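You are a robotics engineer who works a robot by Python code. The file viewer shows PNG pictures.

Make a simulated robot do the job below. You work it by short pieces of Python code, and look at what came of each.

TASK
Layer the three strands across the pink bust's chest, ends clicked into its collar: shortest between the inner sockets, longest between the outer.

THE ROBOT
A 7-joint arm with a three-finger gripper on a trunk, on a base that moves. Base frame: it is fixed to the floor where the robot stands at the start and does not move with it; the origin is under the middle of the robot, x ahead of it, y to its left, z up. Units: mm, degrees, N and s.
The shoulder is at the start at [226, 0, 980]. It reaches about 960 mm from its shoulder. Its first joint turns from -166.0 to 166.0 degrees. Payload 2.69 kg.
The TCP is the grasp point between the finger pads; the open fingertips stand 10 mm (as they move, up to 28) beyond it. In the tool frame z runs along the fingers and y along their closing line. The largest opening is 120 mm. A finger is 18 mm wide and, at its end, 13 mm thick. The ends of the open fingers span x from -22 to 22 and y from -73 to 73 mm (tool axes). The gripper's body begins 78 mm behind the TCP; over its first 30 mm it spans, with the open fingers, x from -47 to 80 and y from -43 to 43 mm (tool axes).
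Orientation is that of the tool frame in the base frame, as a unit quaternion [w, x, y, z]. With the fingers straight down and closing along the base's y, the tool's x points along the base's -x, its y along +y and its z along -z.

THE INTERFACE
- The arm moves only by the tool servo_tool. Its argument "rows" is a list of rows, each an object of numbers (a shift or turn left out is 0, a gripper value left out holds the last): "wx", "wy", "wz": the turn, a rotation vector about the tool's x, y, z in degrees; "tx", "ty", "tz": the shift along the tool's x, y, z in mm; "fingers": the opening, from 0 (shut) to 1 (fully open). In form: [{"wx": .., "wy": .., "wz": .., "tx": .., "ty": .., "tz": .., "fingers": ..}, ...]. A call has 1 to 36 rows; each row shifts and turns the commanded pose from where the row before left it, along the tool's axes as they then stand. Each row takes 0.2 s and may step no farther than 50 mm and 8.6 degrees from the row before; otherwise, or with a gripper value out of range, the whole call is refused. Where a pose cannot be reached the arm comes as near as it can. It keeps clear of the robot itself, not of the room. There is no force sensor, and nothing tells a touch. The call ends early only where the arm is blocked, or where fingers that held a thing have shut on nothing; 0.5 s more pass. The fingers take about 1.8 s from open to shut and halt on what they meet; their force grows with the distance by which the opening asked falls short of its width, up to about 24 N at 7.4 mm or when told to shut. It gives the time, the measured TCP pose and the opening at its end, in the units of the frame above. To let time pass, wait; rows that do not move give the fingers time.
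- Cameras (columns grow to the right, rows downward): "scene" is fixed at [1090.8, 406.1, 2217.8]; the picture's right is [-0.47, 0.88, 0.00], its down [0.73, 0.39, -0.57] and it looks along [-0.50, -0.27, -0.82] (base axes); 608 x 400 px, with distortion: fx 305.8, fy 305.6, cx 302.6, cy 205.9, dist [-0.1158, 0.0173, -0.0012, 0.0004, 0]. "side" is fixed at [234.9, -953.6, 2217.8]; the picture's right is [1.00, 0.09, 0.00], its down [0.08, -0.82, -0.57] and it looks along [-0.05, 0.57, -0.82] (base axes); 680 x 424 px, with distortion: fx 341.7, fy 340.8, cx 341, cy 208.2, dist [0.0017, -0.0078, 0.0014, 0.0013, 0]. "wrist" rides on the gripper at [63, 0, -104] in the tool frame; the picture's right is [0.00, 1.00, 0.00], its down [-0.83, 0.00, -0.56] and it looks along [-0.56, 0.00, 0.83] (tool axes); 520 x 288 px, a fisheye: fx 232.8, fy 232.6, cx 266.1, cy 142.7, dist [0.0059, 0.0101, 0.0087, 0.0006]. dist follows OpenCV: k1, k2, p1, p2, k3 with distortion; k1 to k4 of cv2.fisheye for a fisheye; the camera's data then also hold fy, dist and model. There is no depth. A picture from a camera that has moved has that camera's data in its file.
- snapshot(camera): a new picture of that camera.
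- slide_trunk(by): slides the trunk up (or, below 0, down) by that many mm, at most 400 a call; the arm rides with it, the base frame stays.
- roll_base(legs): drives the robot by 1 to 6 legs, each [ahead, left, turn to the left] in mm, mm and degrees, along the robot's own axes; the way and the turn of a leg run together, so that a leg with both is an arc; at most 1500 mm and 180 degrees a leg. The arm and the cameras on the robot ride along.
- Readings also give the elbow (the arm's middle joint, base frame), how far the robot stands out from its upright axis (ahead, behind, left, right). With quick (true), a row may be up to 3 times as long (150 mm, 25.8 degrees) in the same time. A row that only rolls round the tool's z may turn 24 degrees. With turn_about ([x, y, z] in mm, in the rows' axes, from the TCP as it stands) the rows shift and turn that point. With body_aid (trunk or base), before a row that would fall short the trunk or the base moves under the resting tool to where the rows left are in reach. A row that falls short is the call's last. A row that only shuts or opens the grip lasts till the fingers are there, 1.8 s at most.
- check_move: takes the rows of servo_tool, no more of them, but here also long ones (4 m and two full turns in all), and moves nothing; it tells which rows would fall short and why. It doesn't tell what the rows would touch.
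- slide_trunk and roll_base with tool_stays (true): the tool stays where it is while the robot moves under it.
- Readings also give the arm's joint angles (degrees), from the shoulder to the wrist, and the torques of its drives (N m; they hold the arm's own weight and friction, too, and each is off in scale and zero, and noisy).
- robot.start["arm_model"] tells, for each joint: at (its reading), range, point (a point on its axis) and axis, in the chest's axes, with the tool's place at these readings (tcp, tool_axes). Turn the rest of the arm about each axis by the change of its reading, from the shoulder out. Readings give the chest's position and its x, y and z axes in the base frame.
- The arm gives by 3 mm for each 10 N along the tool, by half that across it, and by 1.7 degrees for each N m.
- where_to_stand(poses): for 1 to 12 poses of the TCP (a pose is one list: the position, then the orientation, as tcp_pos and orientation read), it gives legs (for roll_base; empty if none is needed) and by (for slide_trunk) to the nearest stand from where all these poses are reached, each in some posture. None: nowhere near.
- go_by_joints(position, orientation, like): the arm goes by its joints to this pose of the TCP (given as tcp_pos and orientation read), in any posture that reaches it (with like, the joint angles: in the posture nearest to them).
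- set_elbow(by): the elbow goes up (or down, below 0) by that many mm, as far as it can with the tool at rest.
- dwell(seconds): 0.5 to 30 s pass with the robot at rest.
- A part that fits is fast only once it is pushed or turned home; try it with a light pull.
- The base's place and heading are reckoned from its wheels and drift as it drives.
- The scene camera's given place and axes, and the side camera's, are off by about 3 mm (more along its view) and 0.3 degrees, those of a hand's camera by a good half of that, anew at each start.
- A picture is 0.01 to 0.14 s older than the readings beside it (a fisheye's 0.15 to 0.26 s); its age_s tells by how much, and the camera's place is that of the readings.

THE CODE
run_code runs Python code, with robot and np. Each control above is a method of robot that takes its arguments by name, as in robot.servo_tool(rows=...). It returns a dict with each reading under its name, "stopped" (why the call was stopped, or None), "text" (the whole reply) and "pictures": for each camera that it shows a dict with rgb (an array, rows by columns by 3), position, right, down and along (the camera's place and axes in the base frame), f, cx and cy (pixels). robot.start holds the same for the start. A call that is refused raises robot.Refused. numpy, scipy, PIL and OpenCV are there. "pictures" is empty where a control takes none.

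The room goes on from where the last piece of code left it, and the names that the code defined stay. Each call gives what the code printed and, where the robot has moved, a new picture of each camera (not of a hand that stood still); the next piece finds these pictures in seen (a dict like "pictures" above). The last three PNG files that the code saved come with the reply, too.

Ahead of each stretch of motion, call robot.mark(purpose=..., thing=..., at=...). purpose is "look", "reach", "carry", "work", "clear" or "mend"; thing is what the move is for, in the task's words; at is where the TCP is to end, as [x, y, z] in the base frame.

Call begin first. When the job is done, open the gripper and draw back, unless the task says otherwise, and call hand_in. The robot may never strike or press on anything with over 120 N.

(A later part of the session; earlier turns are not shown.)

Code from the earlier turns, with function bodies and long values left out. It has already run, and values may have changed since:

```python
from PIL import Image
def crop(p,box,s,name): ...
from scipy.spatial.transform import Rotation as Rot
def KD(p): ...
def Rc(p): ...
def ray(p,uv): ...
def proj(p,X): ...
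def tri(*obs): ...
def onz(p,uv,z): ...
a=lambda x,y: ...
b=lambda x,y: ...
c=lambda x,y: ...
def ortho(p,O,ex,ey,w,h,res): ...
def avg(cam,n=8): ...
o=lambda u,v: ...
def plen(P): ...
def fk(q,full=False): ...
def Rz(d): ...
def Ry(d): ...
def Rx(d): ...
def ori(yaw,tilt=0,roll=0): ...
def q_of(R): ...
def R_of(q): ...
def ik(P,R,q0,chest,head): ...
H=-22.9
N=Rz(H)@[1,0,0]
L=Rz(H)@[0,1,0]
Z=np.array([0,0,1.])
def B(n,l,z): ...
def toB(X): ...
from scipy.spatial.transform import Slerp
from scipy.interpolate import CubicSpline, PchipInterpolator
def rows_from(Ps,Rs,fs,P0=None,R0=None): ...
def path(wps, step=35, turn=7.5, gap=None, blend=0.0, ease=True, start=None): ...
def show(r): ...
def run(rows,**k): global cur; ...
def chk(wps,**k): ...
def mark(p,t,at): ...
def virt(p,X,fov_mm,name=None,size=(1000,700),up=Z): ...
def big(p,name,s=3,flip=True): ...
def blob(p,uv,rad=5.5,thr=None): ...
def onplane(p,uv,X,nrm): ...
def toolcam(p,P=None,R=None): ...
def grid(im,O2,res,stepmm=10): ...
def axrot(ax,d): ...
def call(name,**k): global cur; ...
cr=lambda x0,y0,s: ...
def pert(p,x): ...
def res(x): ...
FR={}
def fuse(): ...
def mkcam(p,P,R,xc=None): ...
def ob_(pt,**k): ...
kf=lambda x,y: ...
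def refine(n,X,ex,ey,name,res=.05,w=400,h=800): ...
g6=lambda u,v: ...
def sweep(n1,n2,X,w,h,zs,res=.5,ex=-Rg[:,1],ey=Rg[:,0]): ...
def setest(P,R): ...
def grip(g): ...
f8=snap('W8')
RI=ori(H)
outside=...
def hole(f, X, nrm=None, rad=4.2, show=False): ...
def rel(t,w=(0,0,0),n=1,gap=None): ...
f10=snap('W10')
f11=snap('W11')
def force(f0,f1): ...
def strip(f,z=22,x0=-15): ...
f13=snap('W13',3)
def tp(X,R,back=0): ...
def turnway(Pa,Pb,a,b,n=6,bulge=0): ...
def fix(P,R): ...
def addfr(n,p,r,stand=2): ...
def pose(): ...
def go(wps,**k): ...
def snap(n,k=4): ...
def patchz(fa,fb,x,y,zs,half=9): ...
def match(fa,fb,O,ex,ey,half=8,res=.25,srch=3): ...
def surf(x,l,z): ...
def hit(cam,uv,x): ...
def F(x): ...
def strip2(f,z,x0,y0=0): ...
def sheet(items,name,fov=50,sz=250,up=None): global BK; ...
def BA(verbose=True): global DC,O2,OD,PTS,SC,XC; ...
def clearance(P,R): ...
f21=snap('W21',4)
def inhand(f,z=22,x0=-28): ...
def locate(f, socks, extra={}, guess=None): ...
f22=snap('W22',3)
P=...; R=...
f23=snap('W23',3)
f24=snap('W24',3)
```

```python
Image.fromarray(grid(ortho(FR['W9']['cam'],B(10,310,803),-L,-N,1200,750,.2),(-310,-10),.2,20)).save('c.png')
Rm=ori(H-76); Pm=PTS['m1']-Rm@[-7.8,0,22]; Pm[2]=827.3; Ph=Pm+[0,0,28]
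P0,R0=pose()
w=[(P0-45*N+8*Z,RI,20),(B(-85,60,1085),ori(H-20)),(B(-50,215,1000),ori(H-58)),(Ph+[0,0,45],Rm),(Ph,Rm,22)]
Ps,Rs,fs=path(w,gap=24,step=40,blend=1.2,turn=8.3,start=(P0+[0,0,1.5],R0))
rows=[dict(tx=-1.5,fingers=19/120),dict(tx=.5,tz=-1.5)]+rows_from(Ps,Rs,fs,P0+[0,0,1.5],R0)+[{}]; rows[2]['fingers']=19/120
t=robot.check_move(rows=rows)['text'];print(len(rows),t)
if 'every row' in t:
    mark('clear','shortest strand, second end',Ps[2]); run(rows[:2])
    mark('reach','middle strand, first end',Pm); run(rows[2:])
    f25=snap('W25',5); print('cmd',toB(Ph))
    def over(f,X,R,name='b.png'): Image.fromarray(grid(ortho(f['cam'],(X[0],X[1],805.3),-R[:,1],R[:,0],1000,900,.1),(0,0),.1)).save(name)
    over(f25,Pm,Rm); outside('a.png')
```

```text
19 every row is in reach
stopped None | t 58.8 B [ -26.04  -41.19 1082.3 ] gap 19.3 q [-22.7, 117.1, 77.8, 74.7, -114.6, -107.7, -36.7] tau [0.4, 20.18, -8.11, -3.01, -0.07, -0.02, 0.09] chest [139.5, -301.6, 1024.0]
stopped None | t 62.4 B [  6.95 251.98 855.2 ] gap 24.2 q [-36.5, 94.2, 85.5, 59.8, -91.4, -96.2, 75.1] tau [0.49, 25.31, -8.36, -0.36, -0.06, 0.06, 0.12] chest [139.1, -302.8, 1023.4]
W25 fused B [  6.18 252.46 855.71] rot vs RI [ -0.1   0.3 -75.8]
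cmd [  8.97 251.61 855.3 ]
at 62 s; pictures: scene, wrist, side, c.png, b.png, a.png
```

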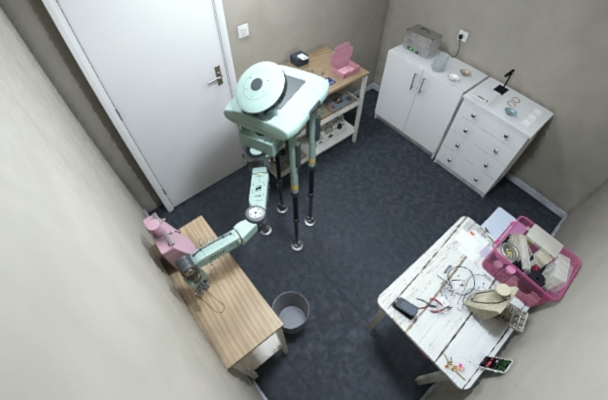

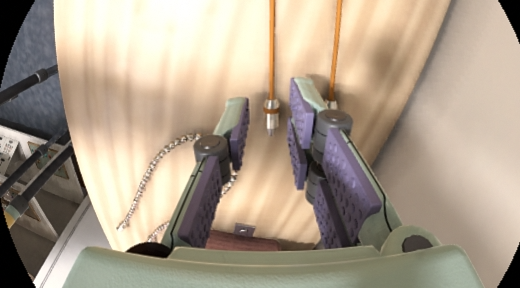

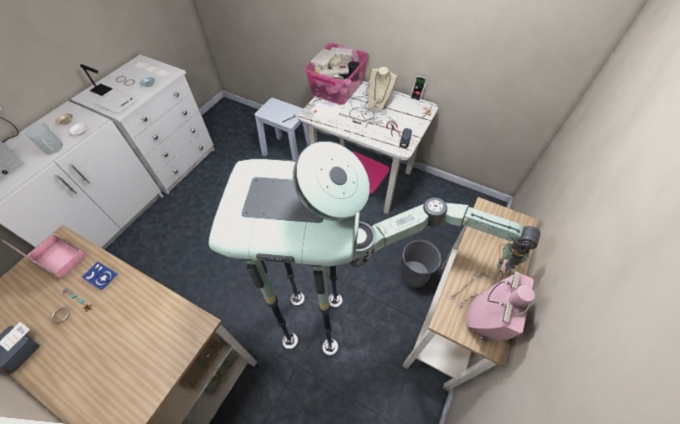

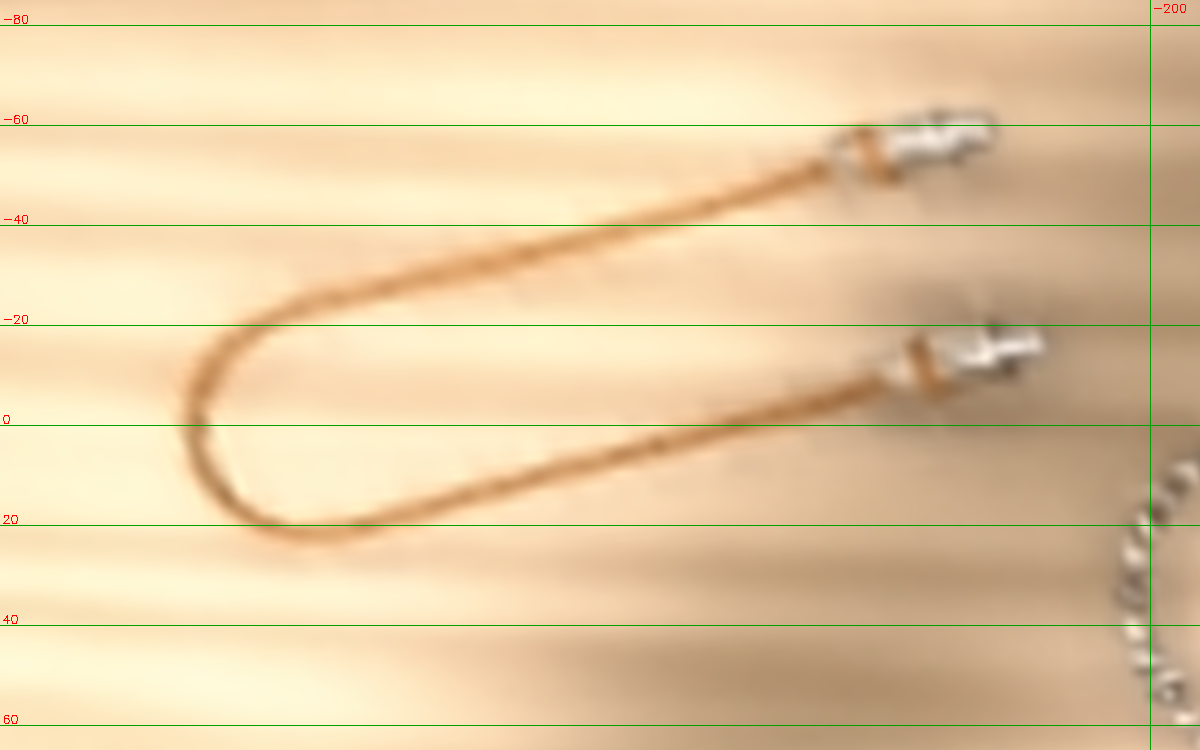

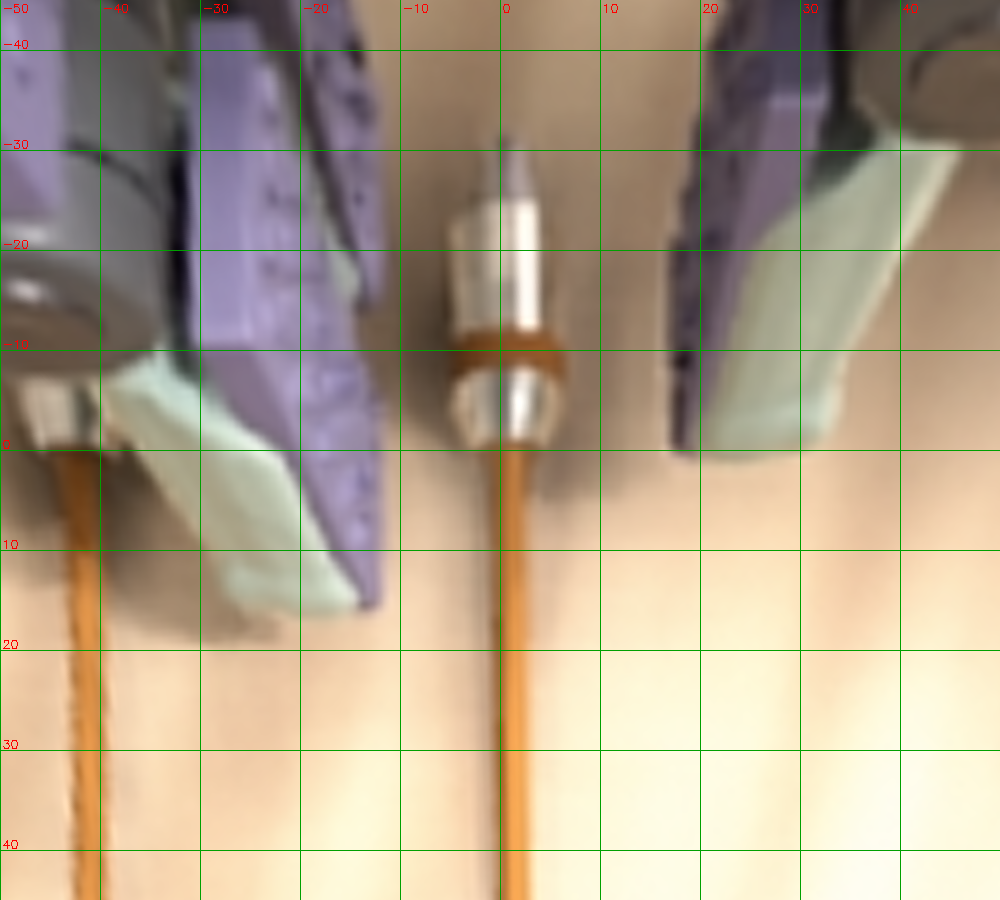

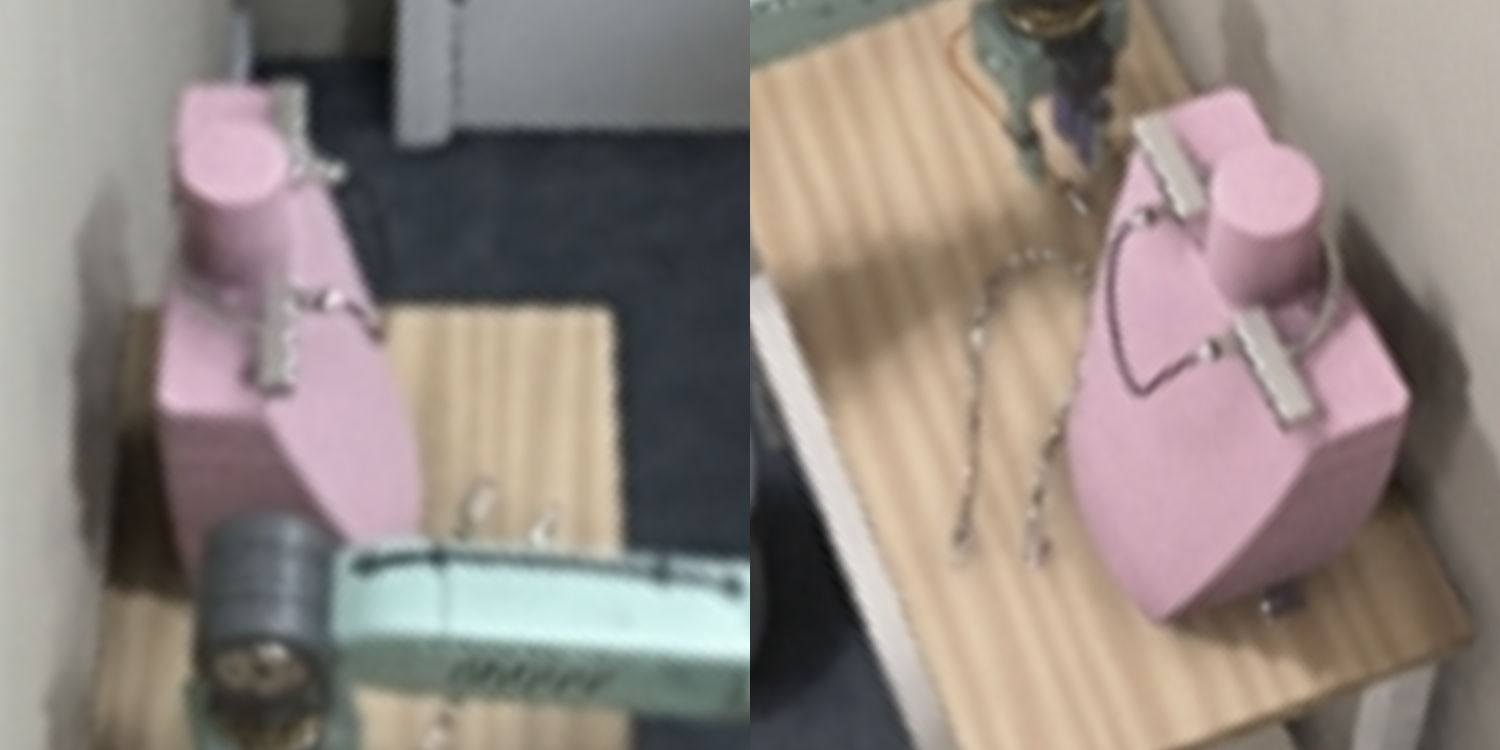

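```python
def descend(P,R,step=14):
    rows=rows_from(*path([(P,R)],step=step))+[{},dict(fingers=0)]
    return run(rows)
Pm2=Pm+Rm[:,0]*.9-Rm[:,1]*.7
descend(Pm2,Rm)
f26=snap('W26',5); print('cmd',toB(Pm2))
Image.fromarray(np.hstack([strip(f,x0=-17) for f in(f8,f21,f26)])).save('a.png')
```

```text
stopped None | t 64.5 B [ 10.08 252.55 827.4 ] gap 10.6 q [-36.6, 91.6, 86.1, 60.4, -89.5, -94.2, 75.3] tau [0.22, 23.64, -7.37, -0.09, -0.08, -0.17, 0.13] chest [138.9, -302.8, 1023.4]
W26 fused B [  8.7  251.37 826.71] rot vs RI [ -0.12   0.03 -76.25]
cmd [  8.07 252.31 827.3 ]
at 65 s; pictures: scene, wrist, side, a.png
```

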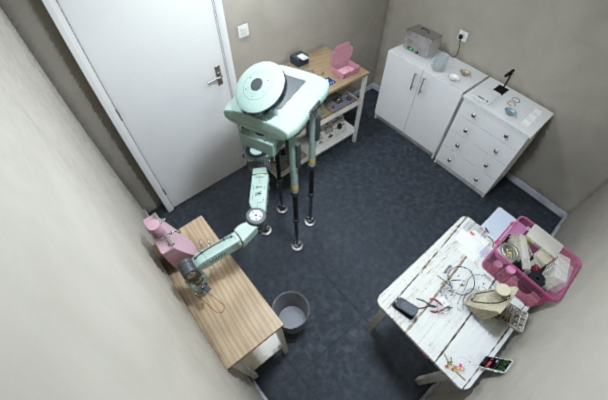

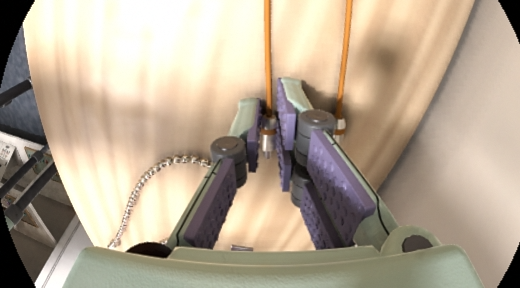

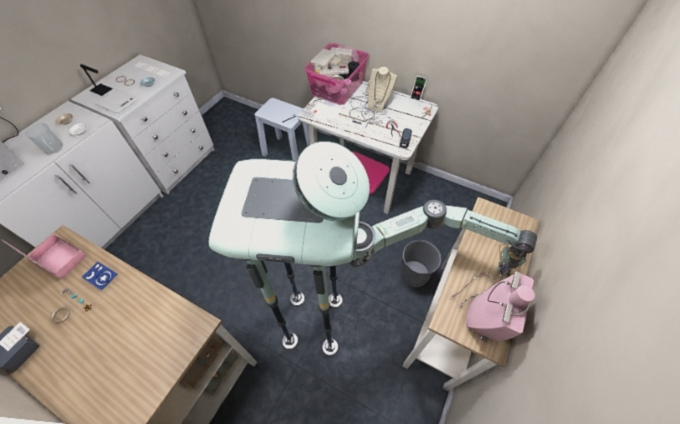

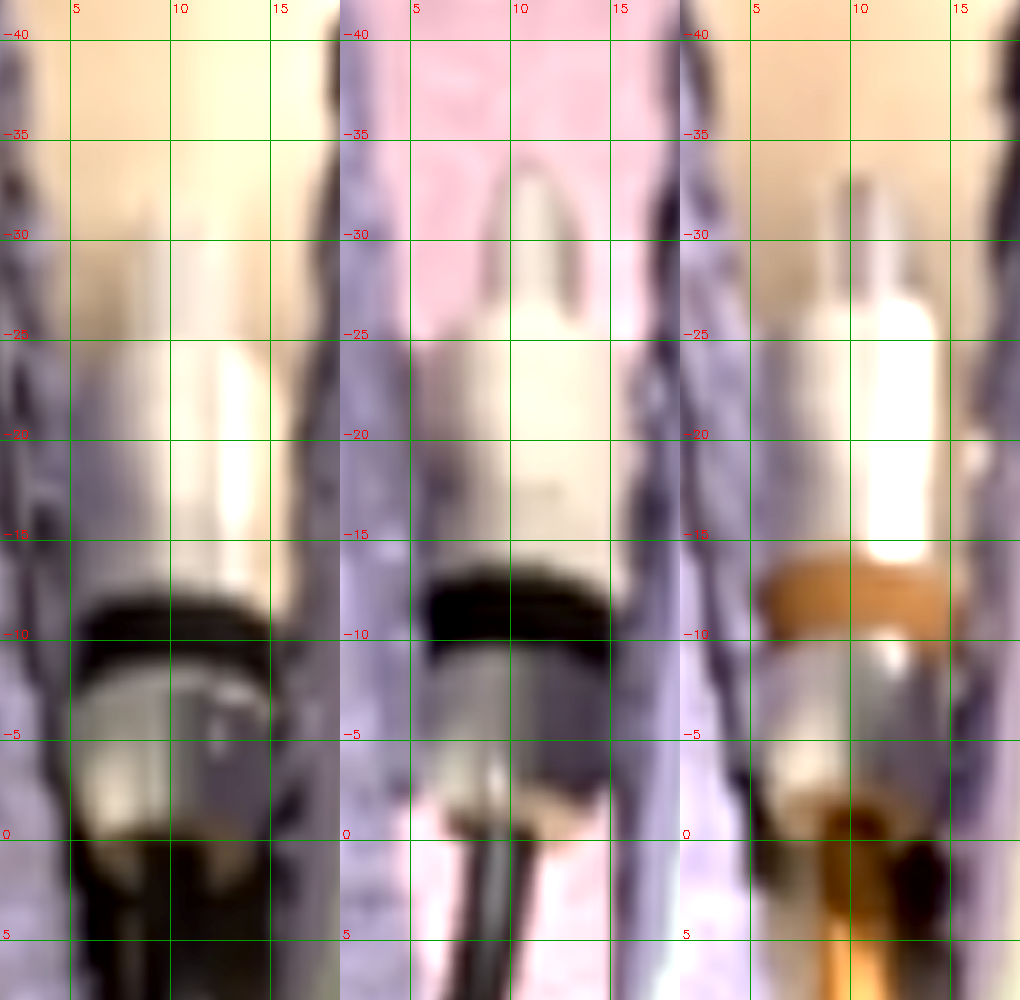

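```python
EX=np.array([1,0,22.])
def lean(a,tilt=0,yaw=0): return axrot(N,a)@ori(H+yaw,tilt)
def timed(keys,smooth=1.2,P0=None,R0=None):
    # keys: (row, cord exit point in B, orientation)
    if P0 is None: P0,R0=pose()
    T=[0]+[k[0] for k in keys];X=np.array([P0+R0@EX]+[B(*k[1]) for k in keys]);sl=Slerp(T,Rot.from_matrix(np.array([R0]+[k[2] for k in keys])))
    sp=PchipInterpolator([-1]+T+[T[-1]+1],np.vstack([X[:1],X,X[-1:]]))
    Rs=[sl(t).as_matrix() for t in range(1,T[-1]+1)];Ps=[sp(t)-R@EX for t,R in zip(range(1,T[-1]+1),Rs)]
    rows=rows_from(Ps,Rs,[None]*len(Ps),P0,R0)
    print('steps',[round(np.linalg.norm([r['tx'],r['ty'],r['tz']])) for r in rows],'max turn',max(np.linalg.norm([r['wx'],r['wy'],r['wz']]) for r in rows))
    return rows,Ps,Rs
rows,Ps,Rs=timed([(3,(5,266,875),lean(0,0,-72)),(10,(-35,268,1095),lean(-8,8,-30)),(15,(-95,255,1128),lean(-12,15,-5)),(20,(-145,190,1143),lean(-15,15)),(26,(-155,113,1143),lean(-15,15))])
t=robot.check_move(rows=rows)['text'];print(t)
if 'every row' in t:
    mark('carry','middle strand, first end',B(-23,79,1079))
    run(rows+[{}])
    ims=[]
    for i in range(6):
        outside('c.png',B(-130,120,900),420); ims.append(np.array(Image.open('c.png'))[350:750,300:1150:1])
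    Image.fromarray(np.vstack([np.hstack(ims[i:i+2]) for i in(0,2,4)])).save('a.png')
    f27=snap('W27',1)
```

```text
steps [13, 29, 30, 31, 36, 39, 38, 35, 28, 18, 14, 14, 15, 15, 15, 15, 18, 19, 18, 15, 15, 17, 17, 15, 11, 4] max turn 6.369427712822665
every row is in reach
stopped None | t 70.0 B [-161.26  115.95 1163.1 ] gap 10.6 q [-63.4, 113.1, 55.4, 91.5, -126.6, -101.3, -25.7] tau [0.35, 16.09, -8.25, -3.48, -0.37, 0.63, 0.12] chest [139.5, -301.7, 1024.5]
W27 fused B [-160.89  117.02 1162.77] rot vs RI [-19.61  -7.91   2.11]
at 74 s; pictures: scene, wrist, side, c.png, a.png
```

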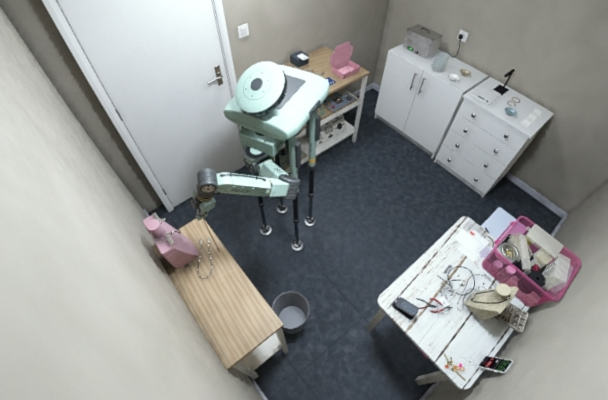

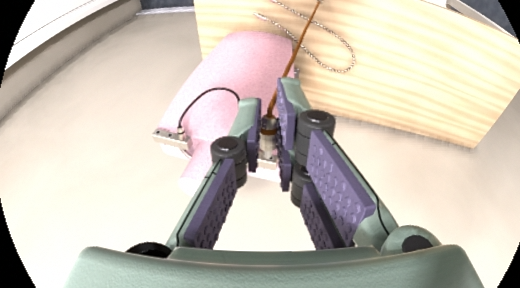

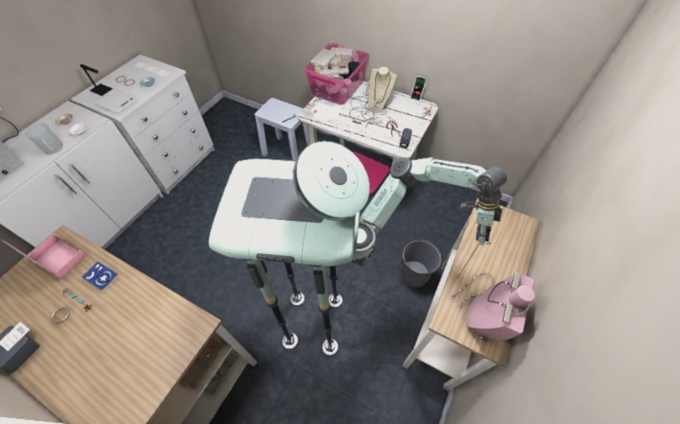

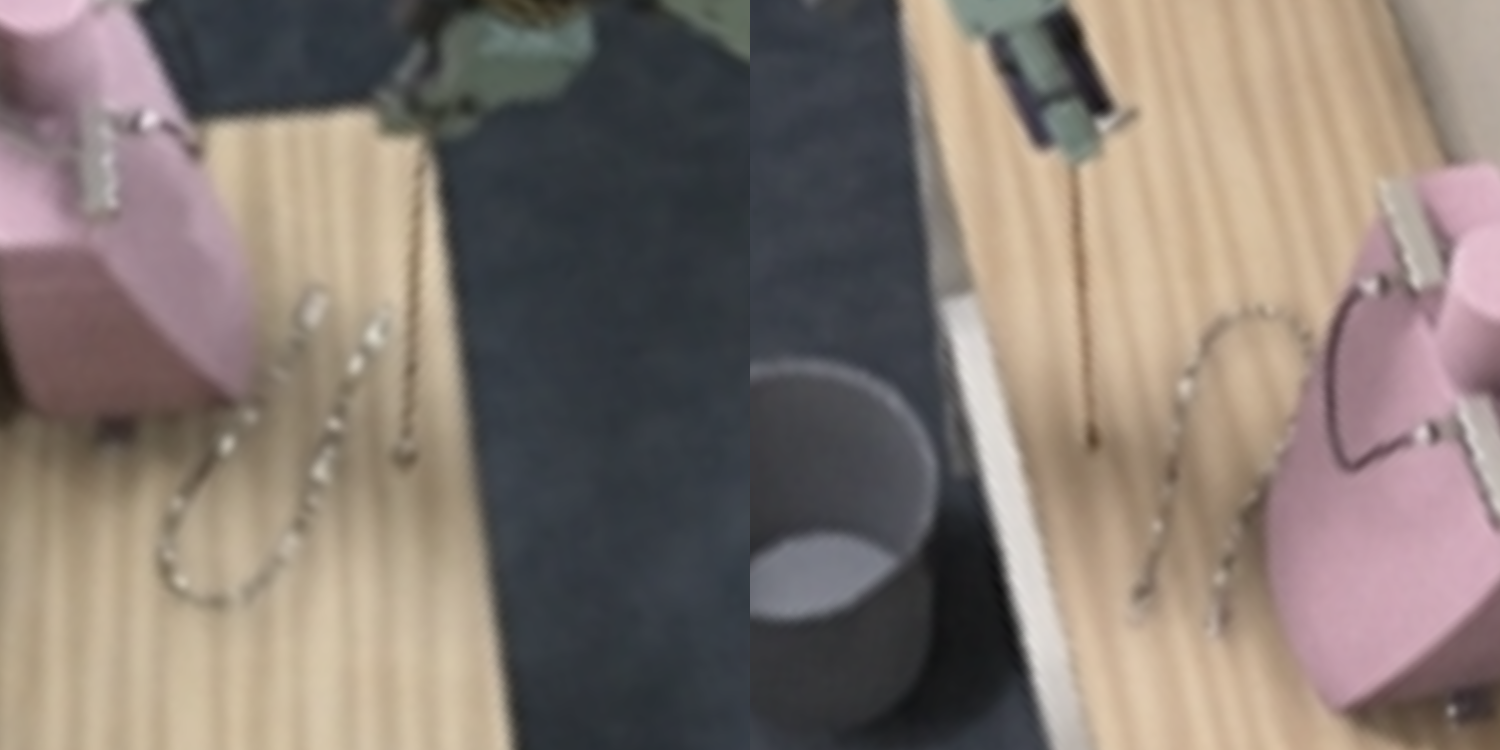

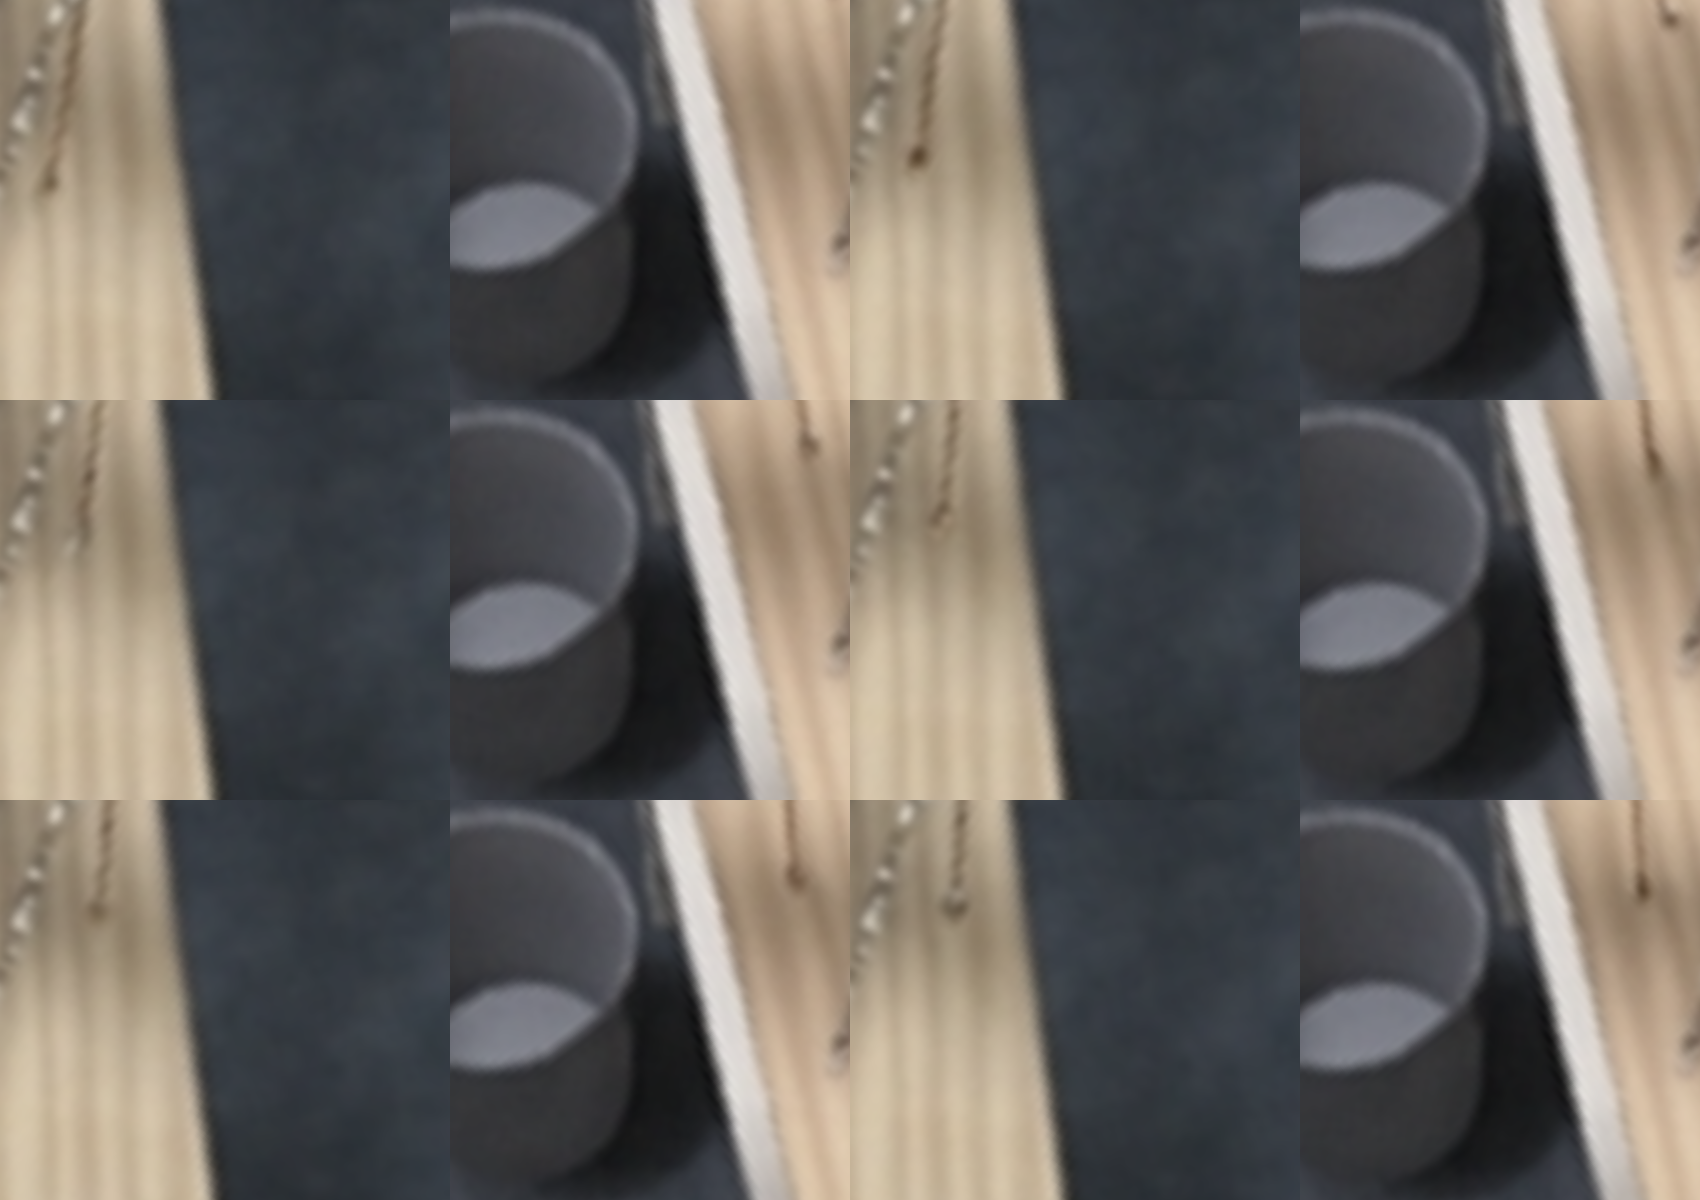

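```python
print(toB(tri((Sx,bS(403,458)),(Dx,bD(1092,440)))[0]))
ims=[]
for i in range(2):
    outside('c.png',B(-160,115,830),200); ims.append(np.array(Image.open('c.png')))
Image.fromarray(np.vstack(ims)).save('c.png')
P,R=pose();print(toB(P+R@EX))
```

```text
[-146.56  129.16  819.1 ]
[-156.15  111.43 1142.  ]
at 74 s; pictures: c.png
```

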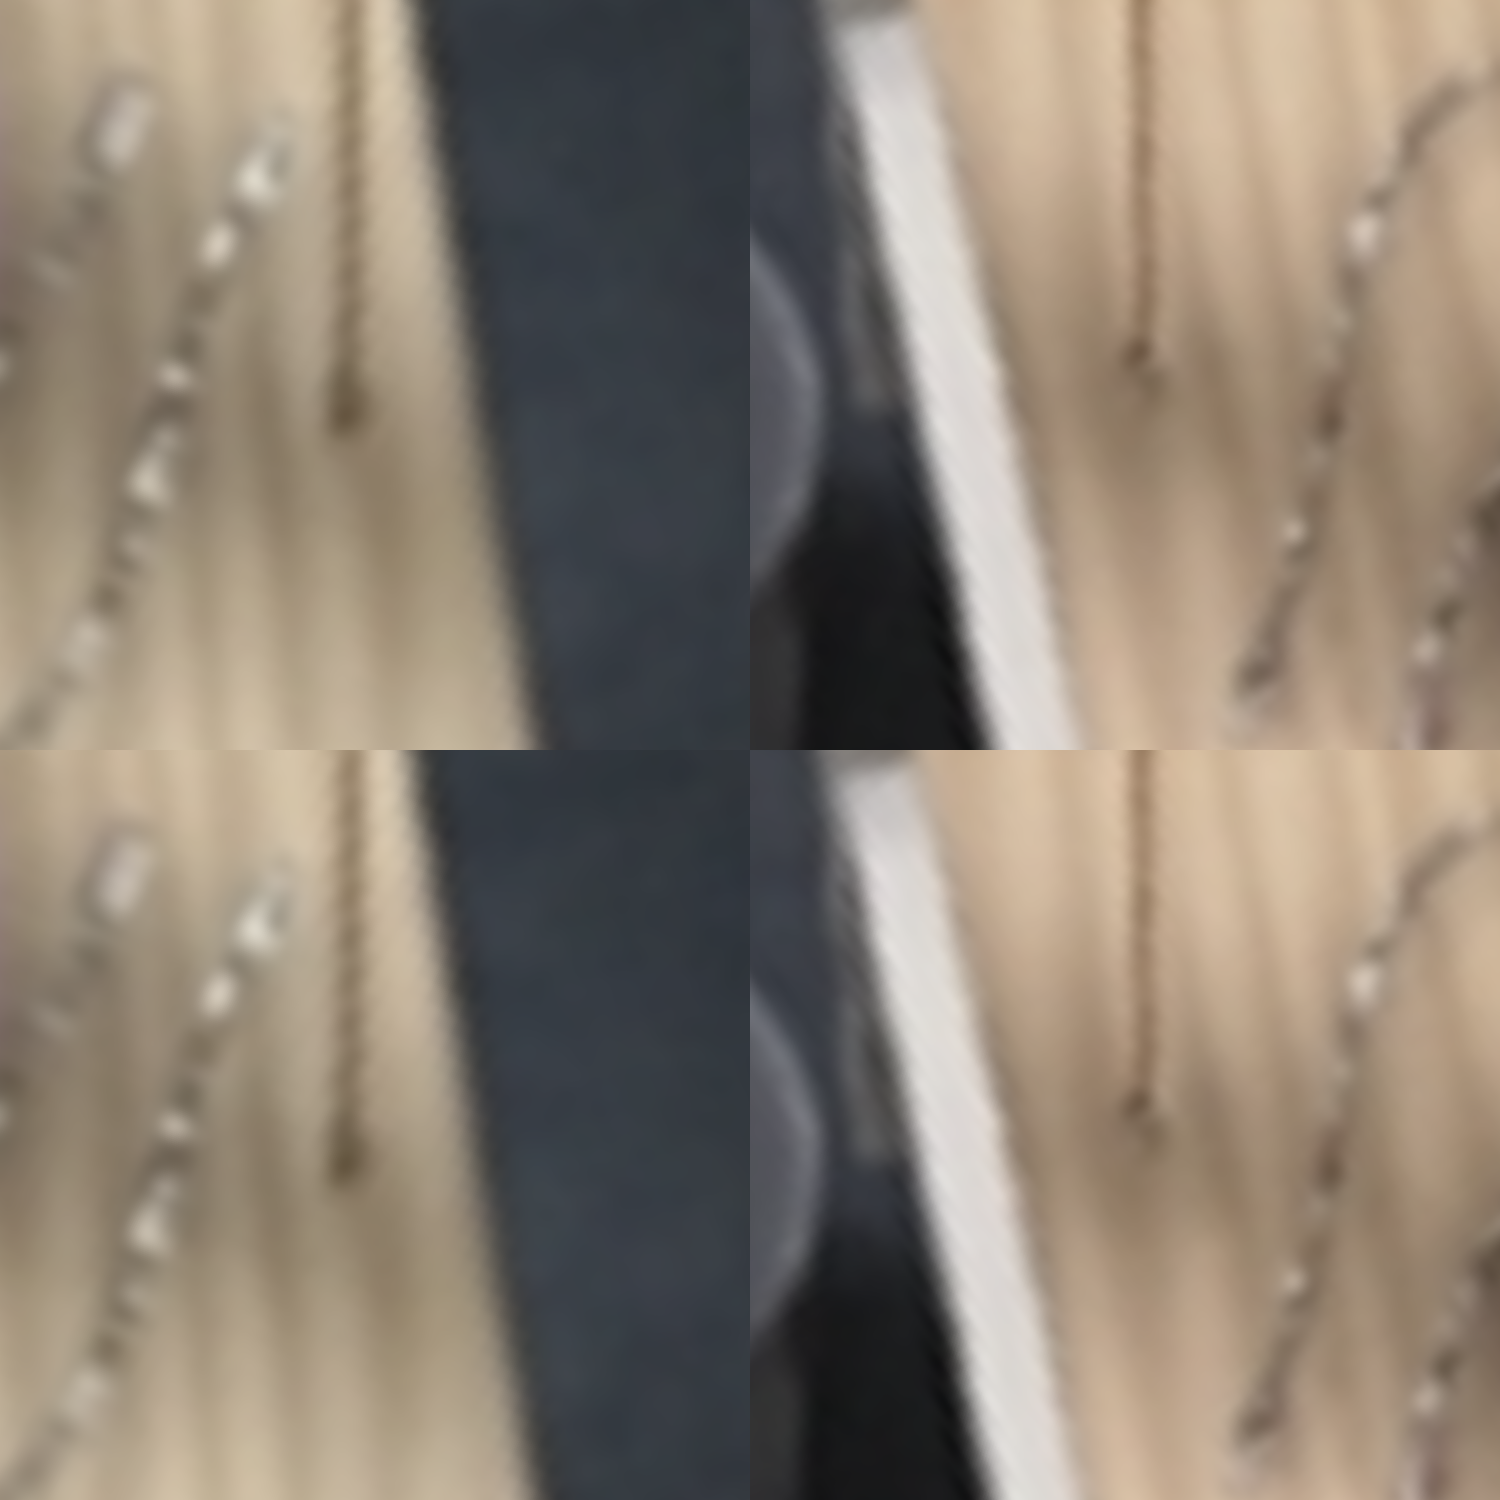

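```python
print(toB(tri((Sx,bS(345,410)),(Dx,bD(1138,362)))[0]))
RL=lean(-21)
rows,Ps,Rs=timed([(3,(-152,140,1135),lean(-17,12)),(6,(-137,178,1115),lean(-19,8)),(9,(-115,168,1085),lean(-21,3)),(14,(-78,80,1059),RL),(17,(-54,71.8,1058.2),RL)])
t=robot.check_move(rows=rows)['text'];print(t)
if 'every row' in t:
    run(rows+[{}])
    f28=snap('W28',3); outside('c.png',B(-90,80,920),420)
    big(f28['p'],'a.png'); Image.fromarray(np.hstack([inhand(f26),inhand(f28,x0=-32)])).save('b.png')
```

```text
[-153.05  121.38  823.79]
steps [5, 12, 13, 16, 18, 14, 13, 15, 13, 16, 23, 25, 22, 14, 9, 11, 6] max turn 1.7949763584860934
every row is in reach
stopped None | t 78.3 B [ -51.98   79.73 1078.4 ] gap 10.6 q [-39.8, 109.0, 71.6, 71.5, -124.7, -106.0, -21.8] tau [-0.22, 20.58, -8.66, -1.57, -0.58, 0.3, 0.05] chest [139.4, -301.9, 1023.6]
W28 fused B [ -52.88   79.65 1078.71] rot vs RI [-19.47   8.22   0.02]
at 78 s; pictures: scene, wrist, side, c.png, a.png, b.png
```

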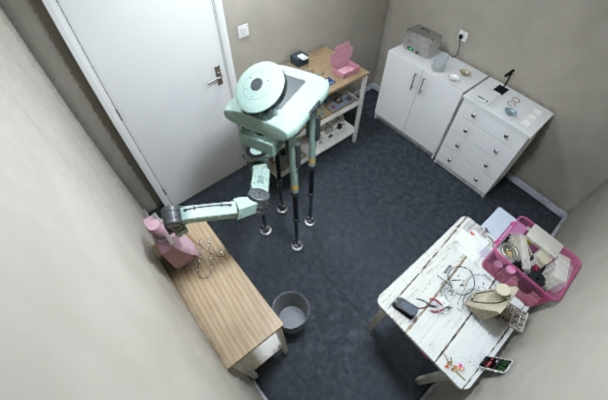

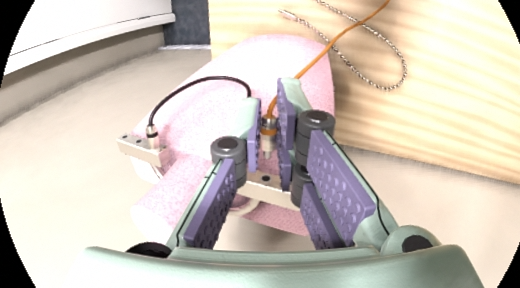

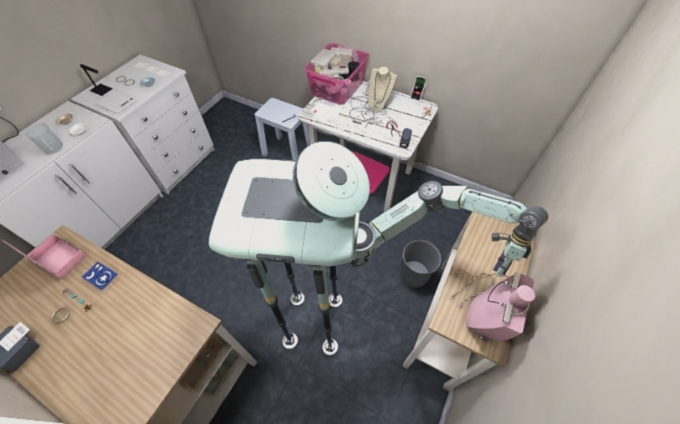

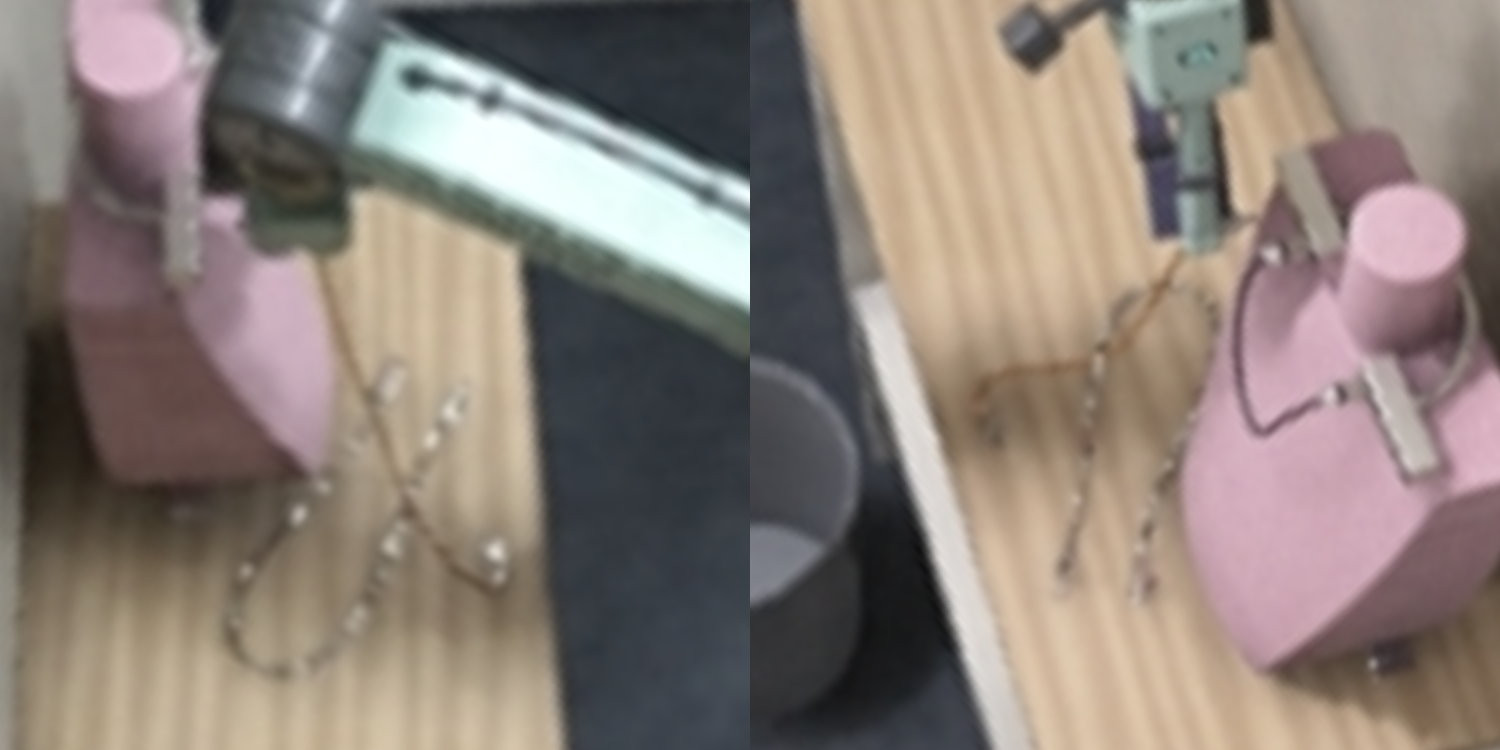

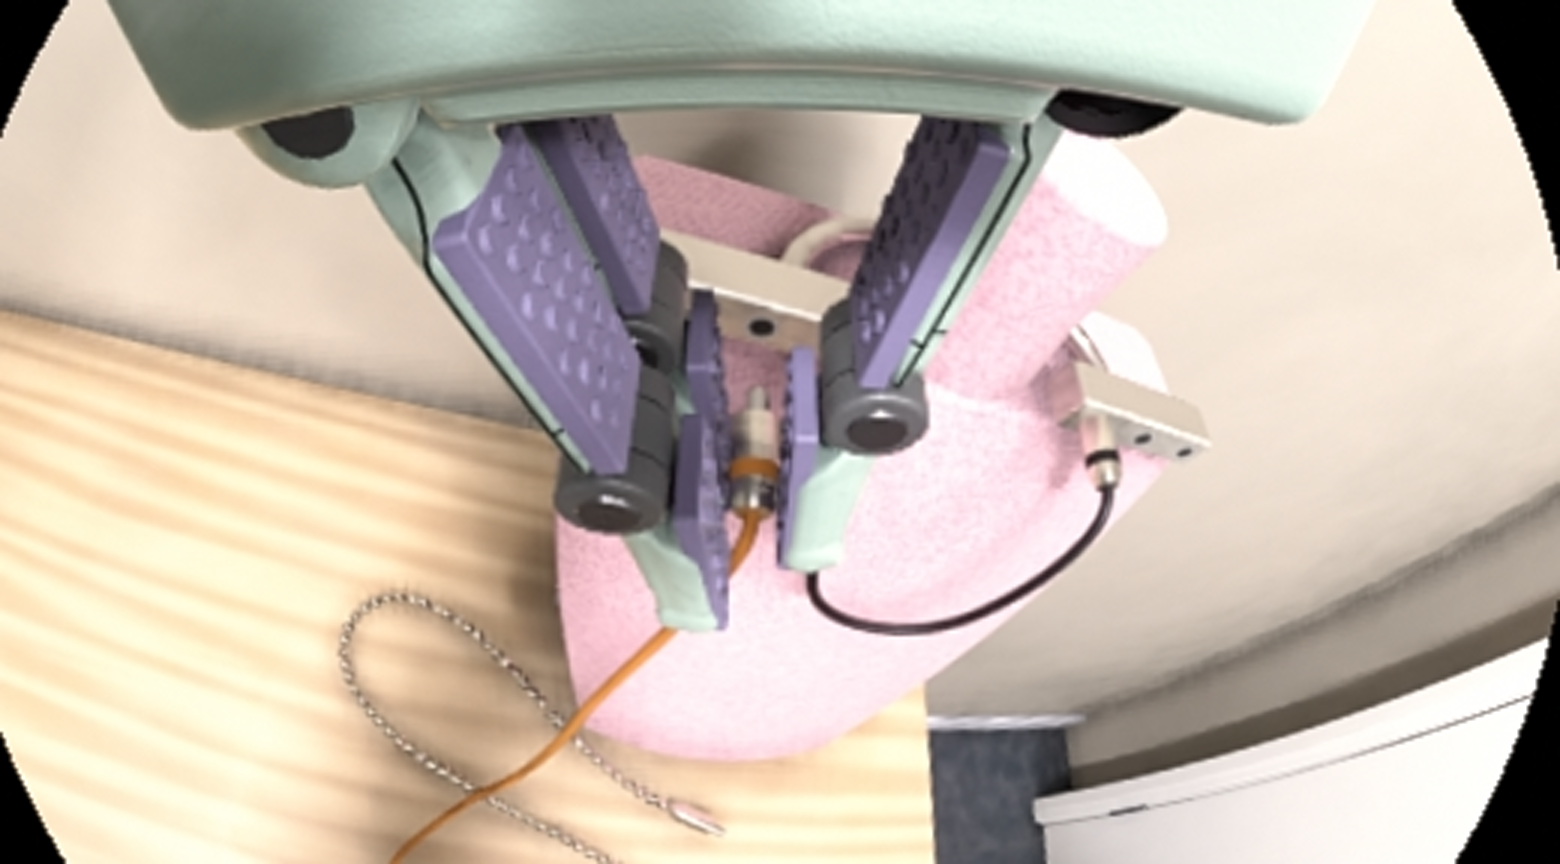

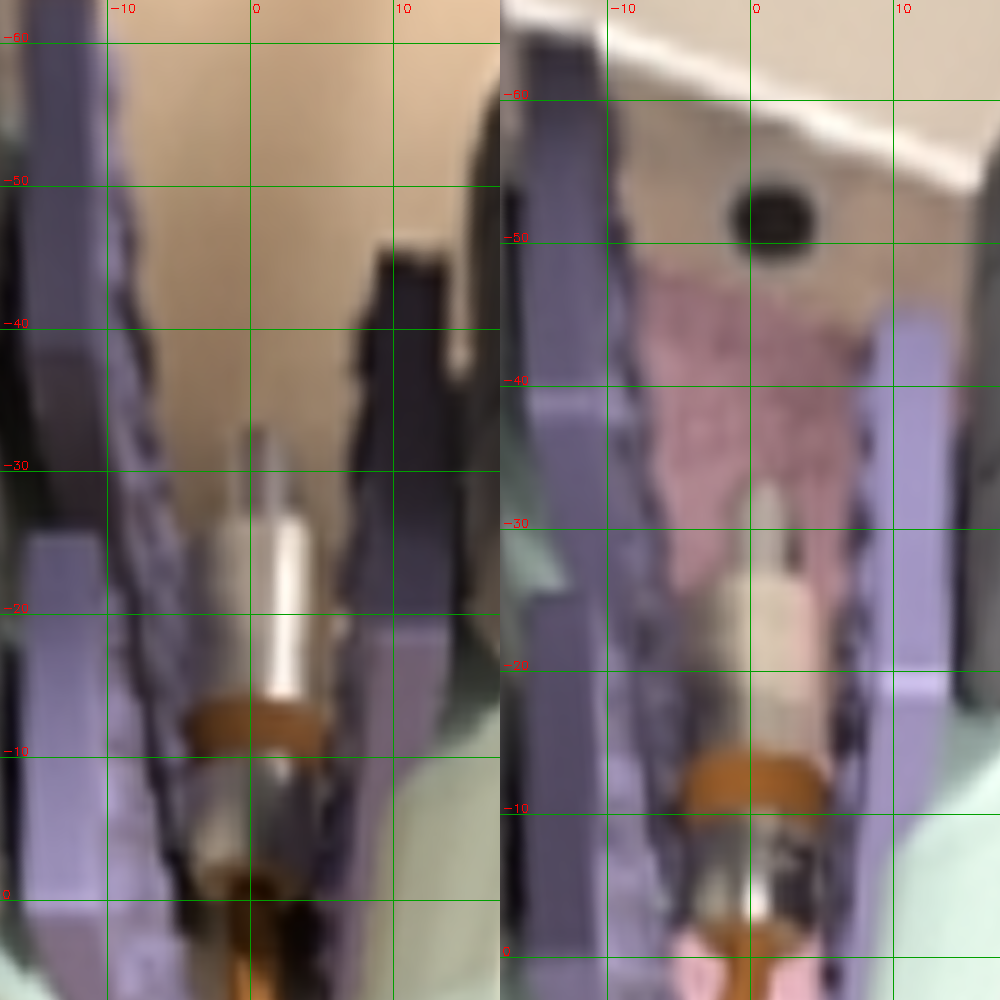

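```python
P,R=locate(f28,dict(L2=kf(762,326),R2=kf(1143,439),R3=kf(1186,452))); print('L2 in tool',R.T@(PTS['L2']-P), 'by reading',f28['Rf'].T@(PTS['L2']-f28['Pf']))
print('L1 in tool',R.T@(PTS['L1']-P))
Image.fromarray(np.hstack([strip(f,x0=-17) for f in(f10,f21,f26,f28)])).save('a.png')
```

```text
hole dia 5.66 [   0.4    69.54 1056.86]
hole dia 5.25 [   0.56  -65.87 1057.33]
hole dia 5.1 [   0.58  -89.6  1057.46]
shift [-0.93  2.25  0.76] [ 0.04 -0.02 -0.18] sd [0.46 0.27 0.51] res [ 0.   0.1 -0.4 -0.1  0.4 -0.1] 
 pose [ -53.8    81.9  1079.48]
L2 in tool [-54.23  -1.56  25.04] by reading [-53.28   0.12  23.58]
L1 in tool [-54.31 -24.15  33.78]
at 78 s; pictures: a.png
```

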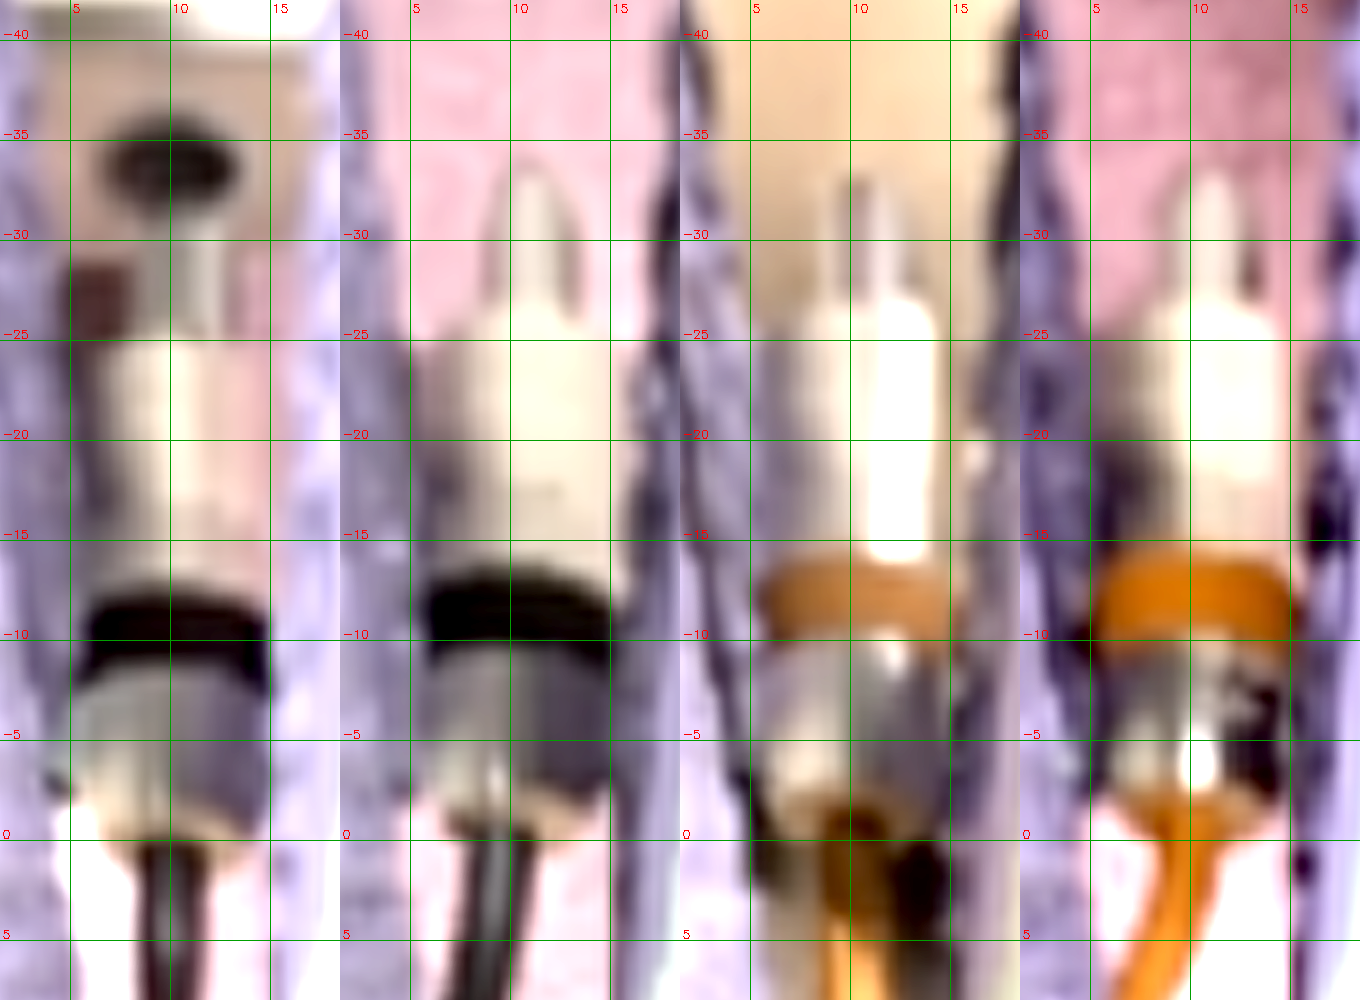

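```python
mark('work','middle strand, first end into left middle socket',B(-23,79,1079))
run([dict(tx=-7,ty=-.5),dict(tx=-7,ty=-.3),dict(tx=-3.5),dict(tx=-2.5),dict(tx=-2.5),{}])
f29=snap('W29',3); print('force',force(f28,f29))
Image.fromarray(np.hstack([strip(f,x0=-17) for f in(f22,f28,f29)])).save('a.png')
```

```text
stopped None | t 79.8 B [ -29.1    80.91 1079.5 ] gap 10.6 q [-35.2, 109.2, 72.9, 64.9, -122.8, -107.4, -19.5] tau [0.58, 23.36, -8.71, -2.21, -0.23, 1.01, 0.1] chest [139.3, -301.8, 1023.6]
W29 fused B [ -29.33   80.53 1079.08] rot vs RI [-19.23   8.3   -0.05]
force [-2.94 -0.81 -1.98]
at 80 s; pictures: scene, wrist, side, a.png
```

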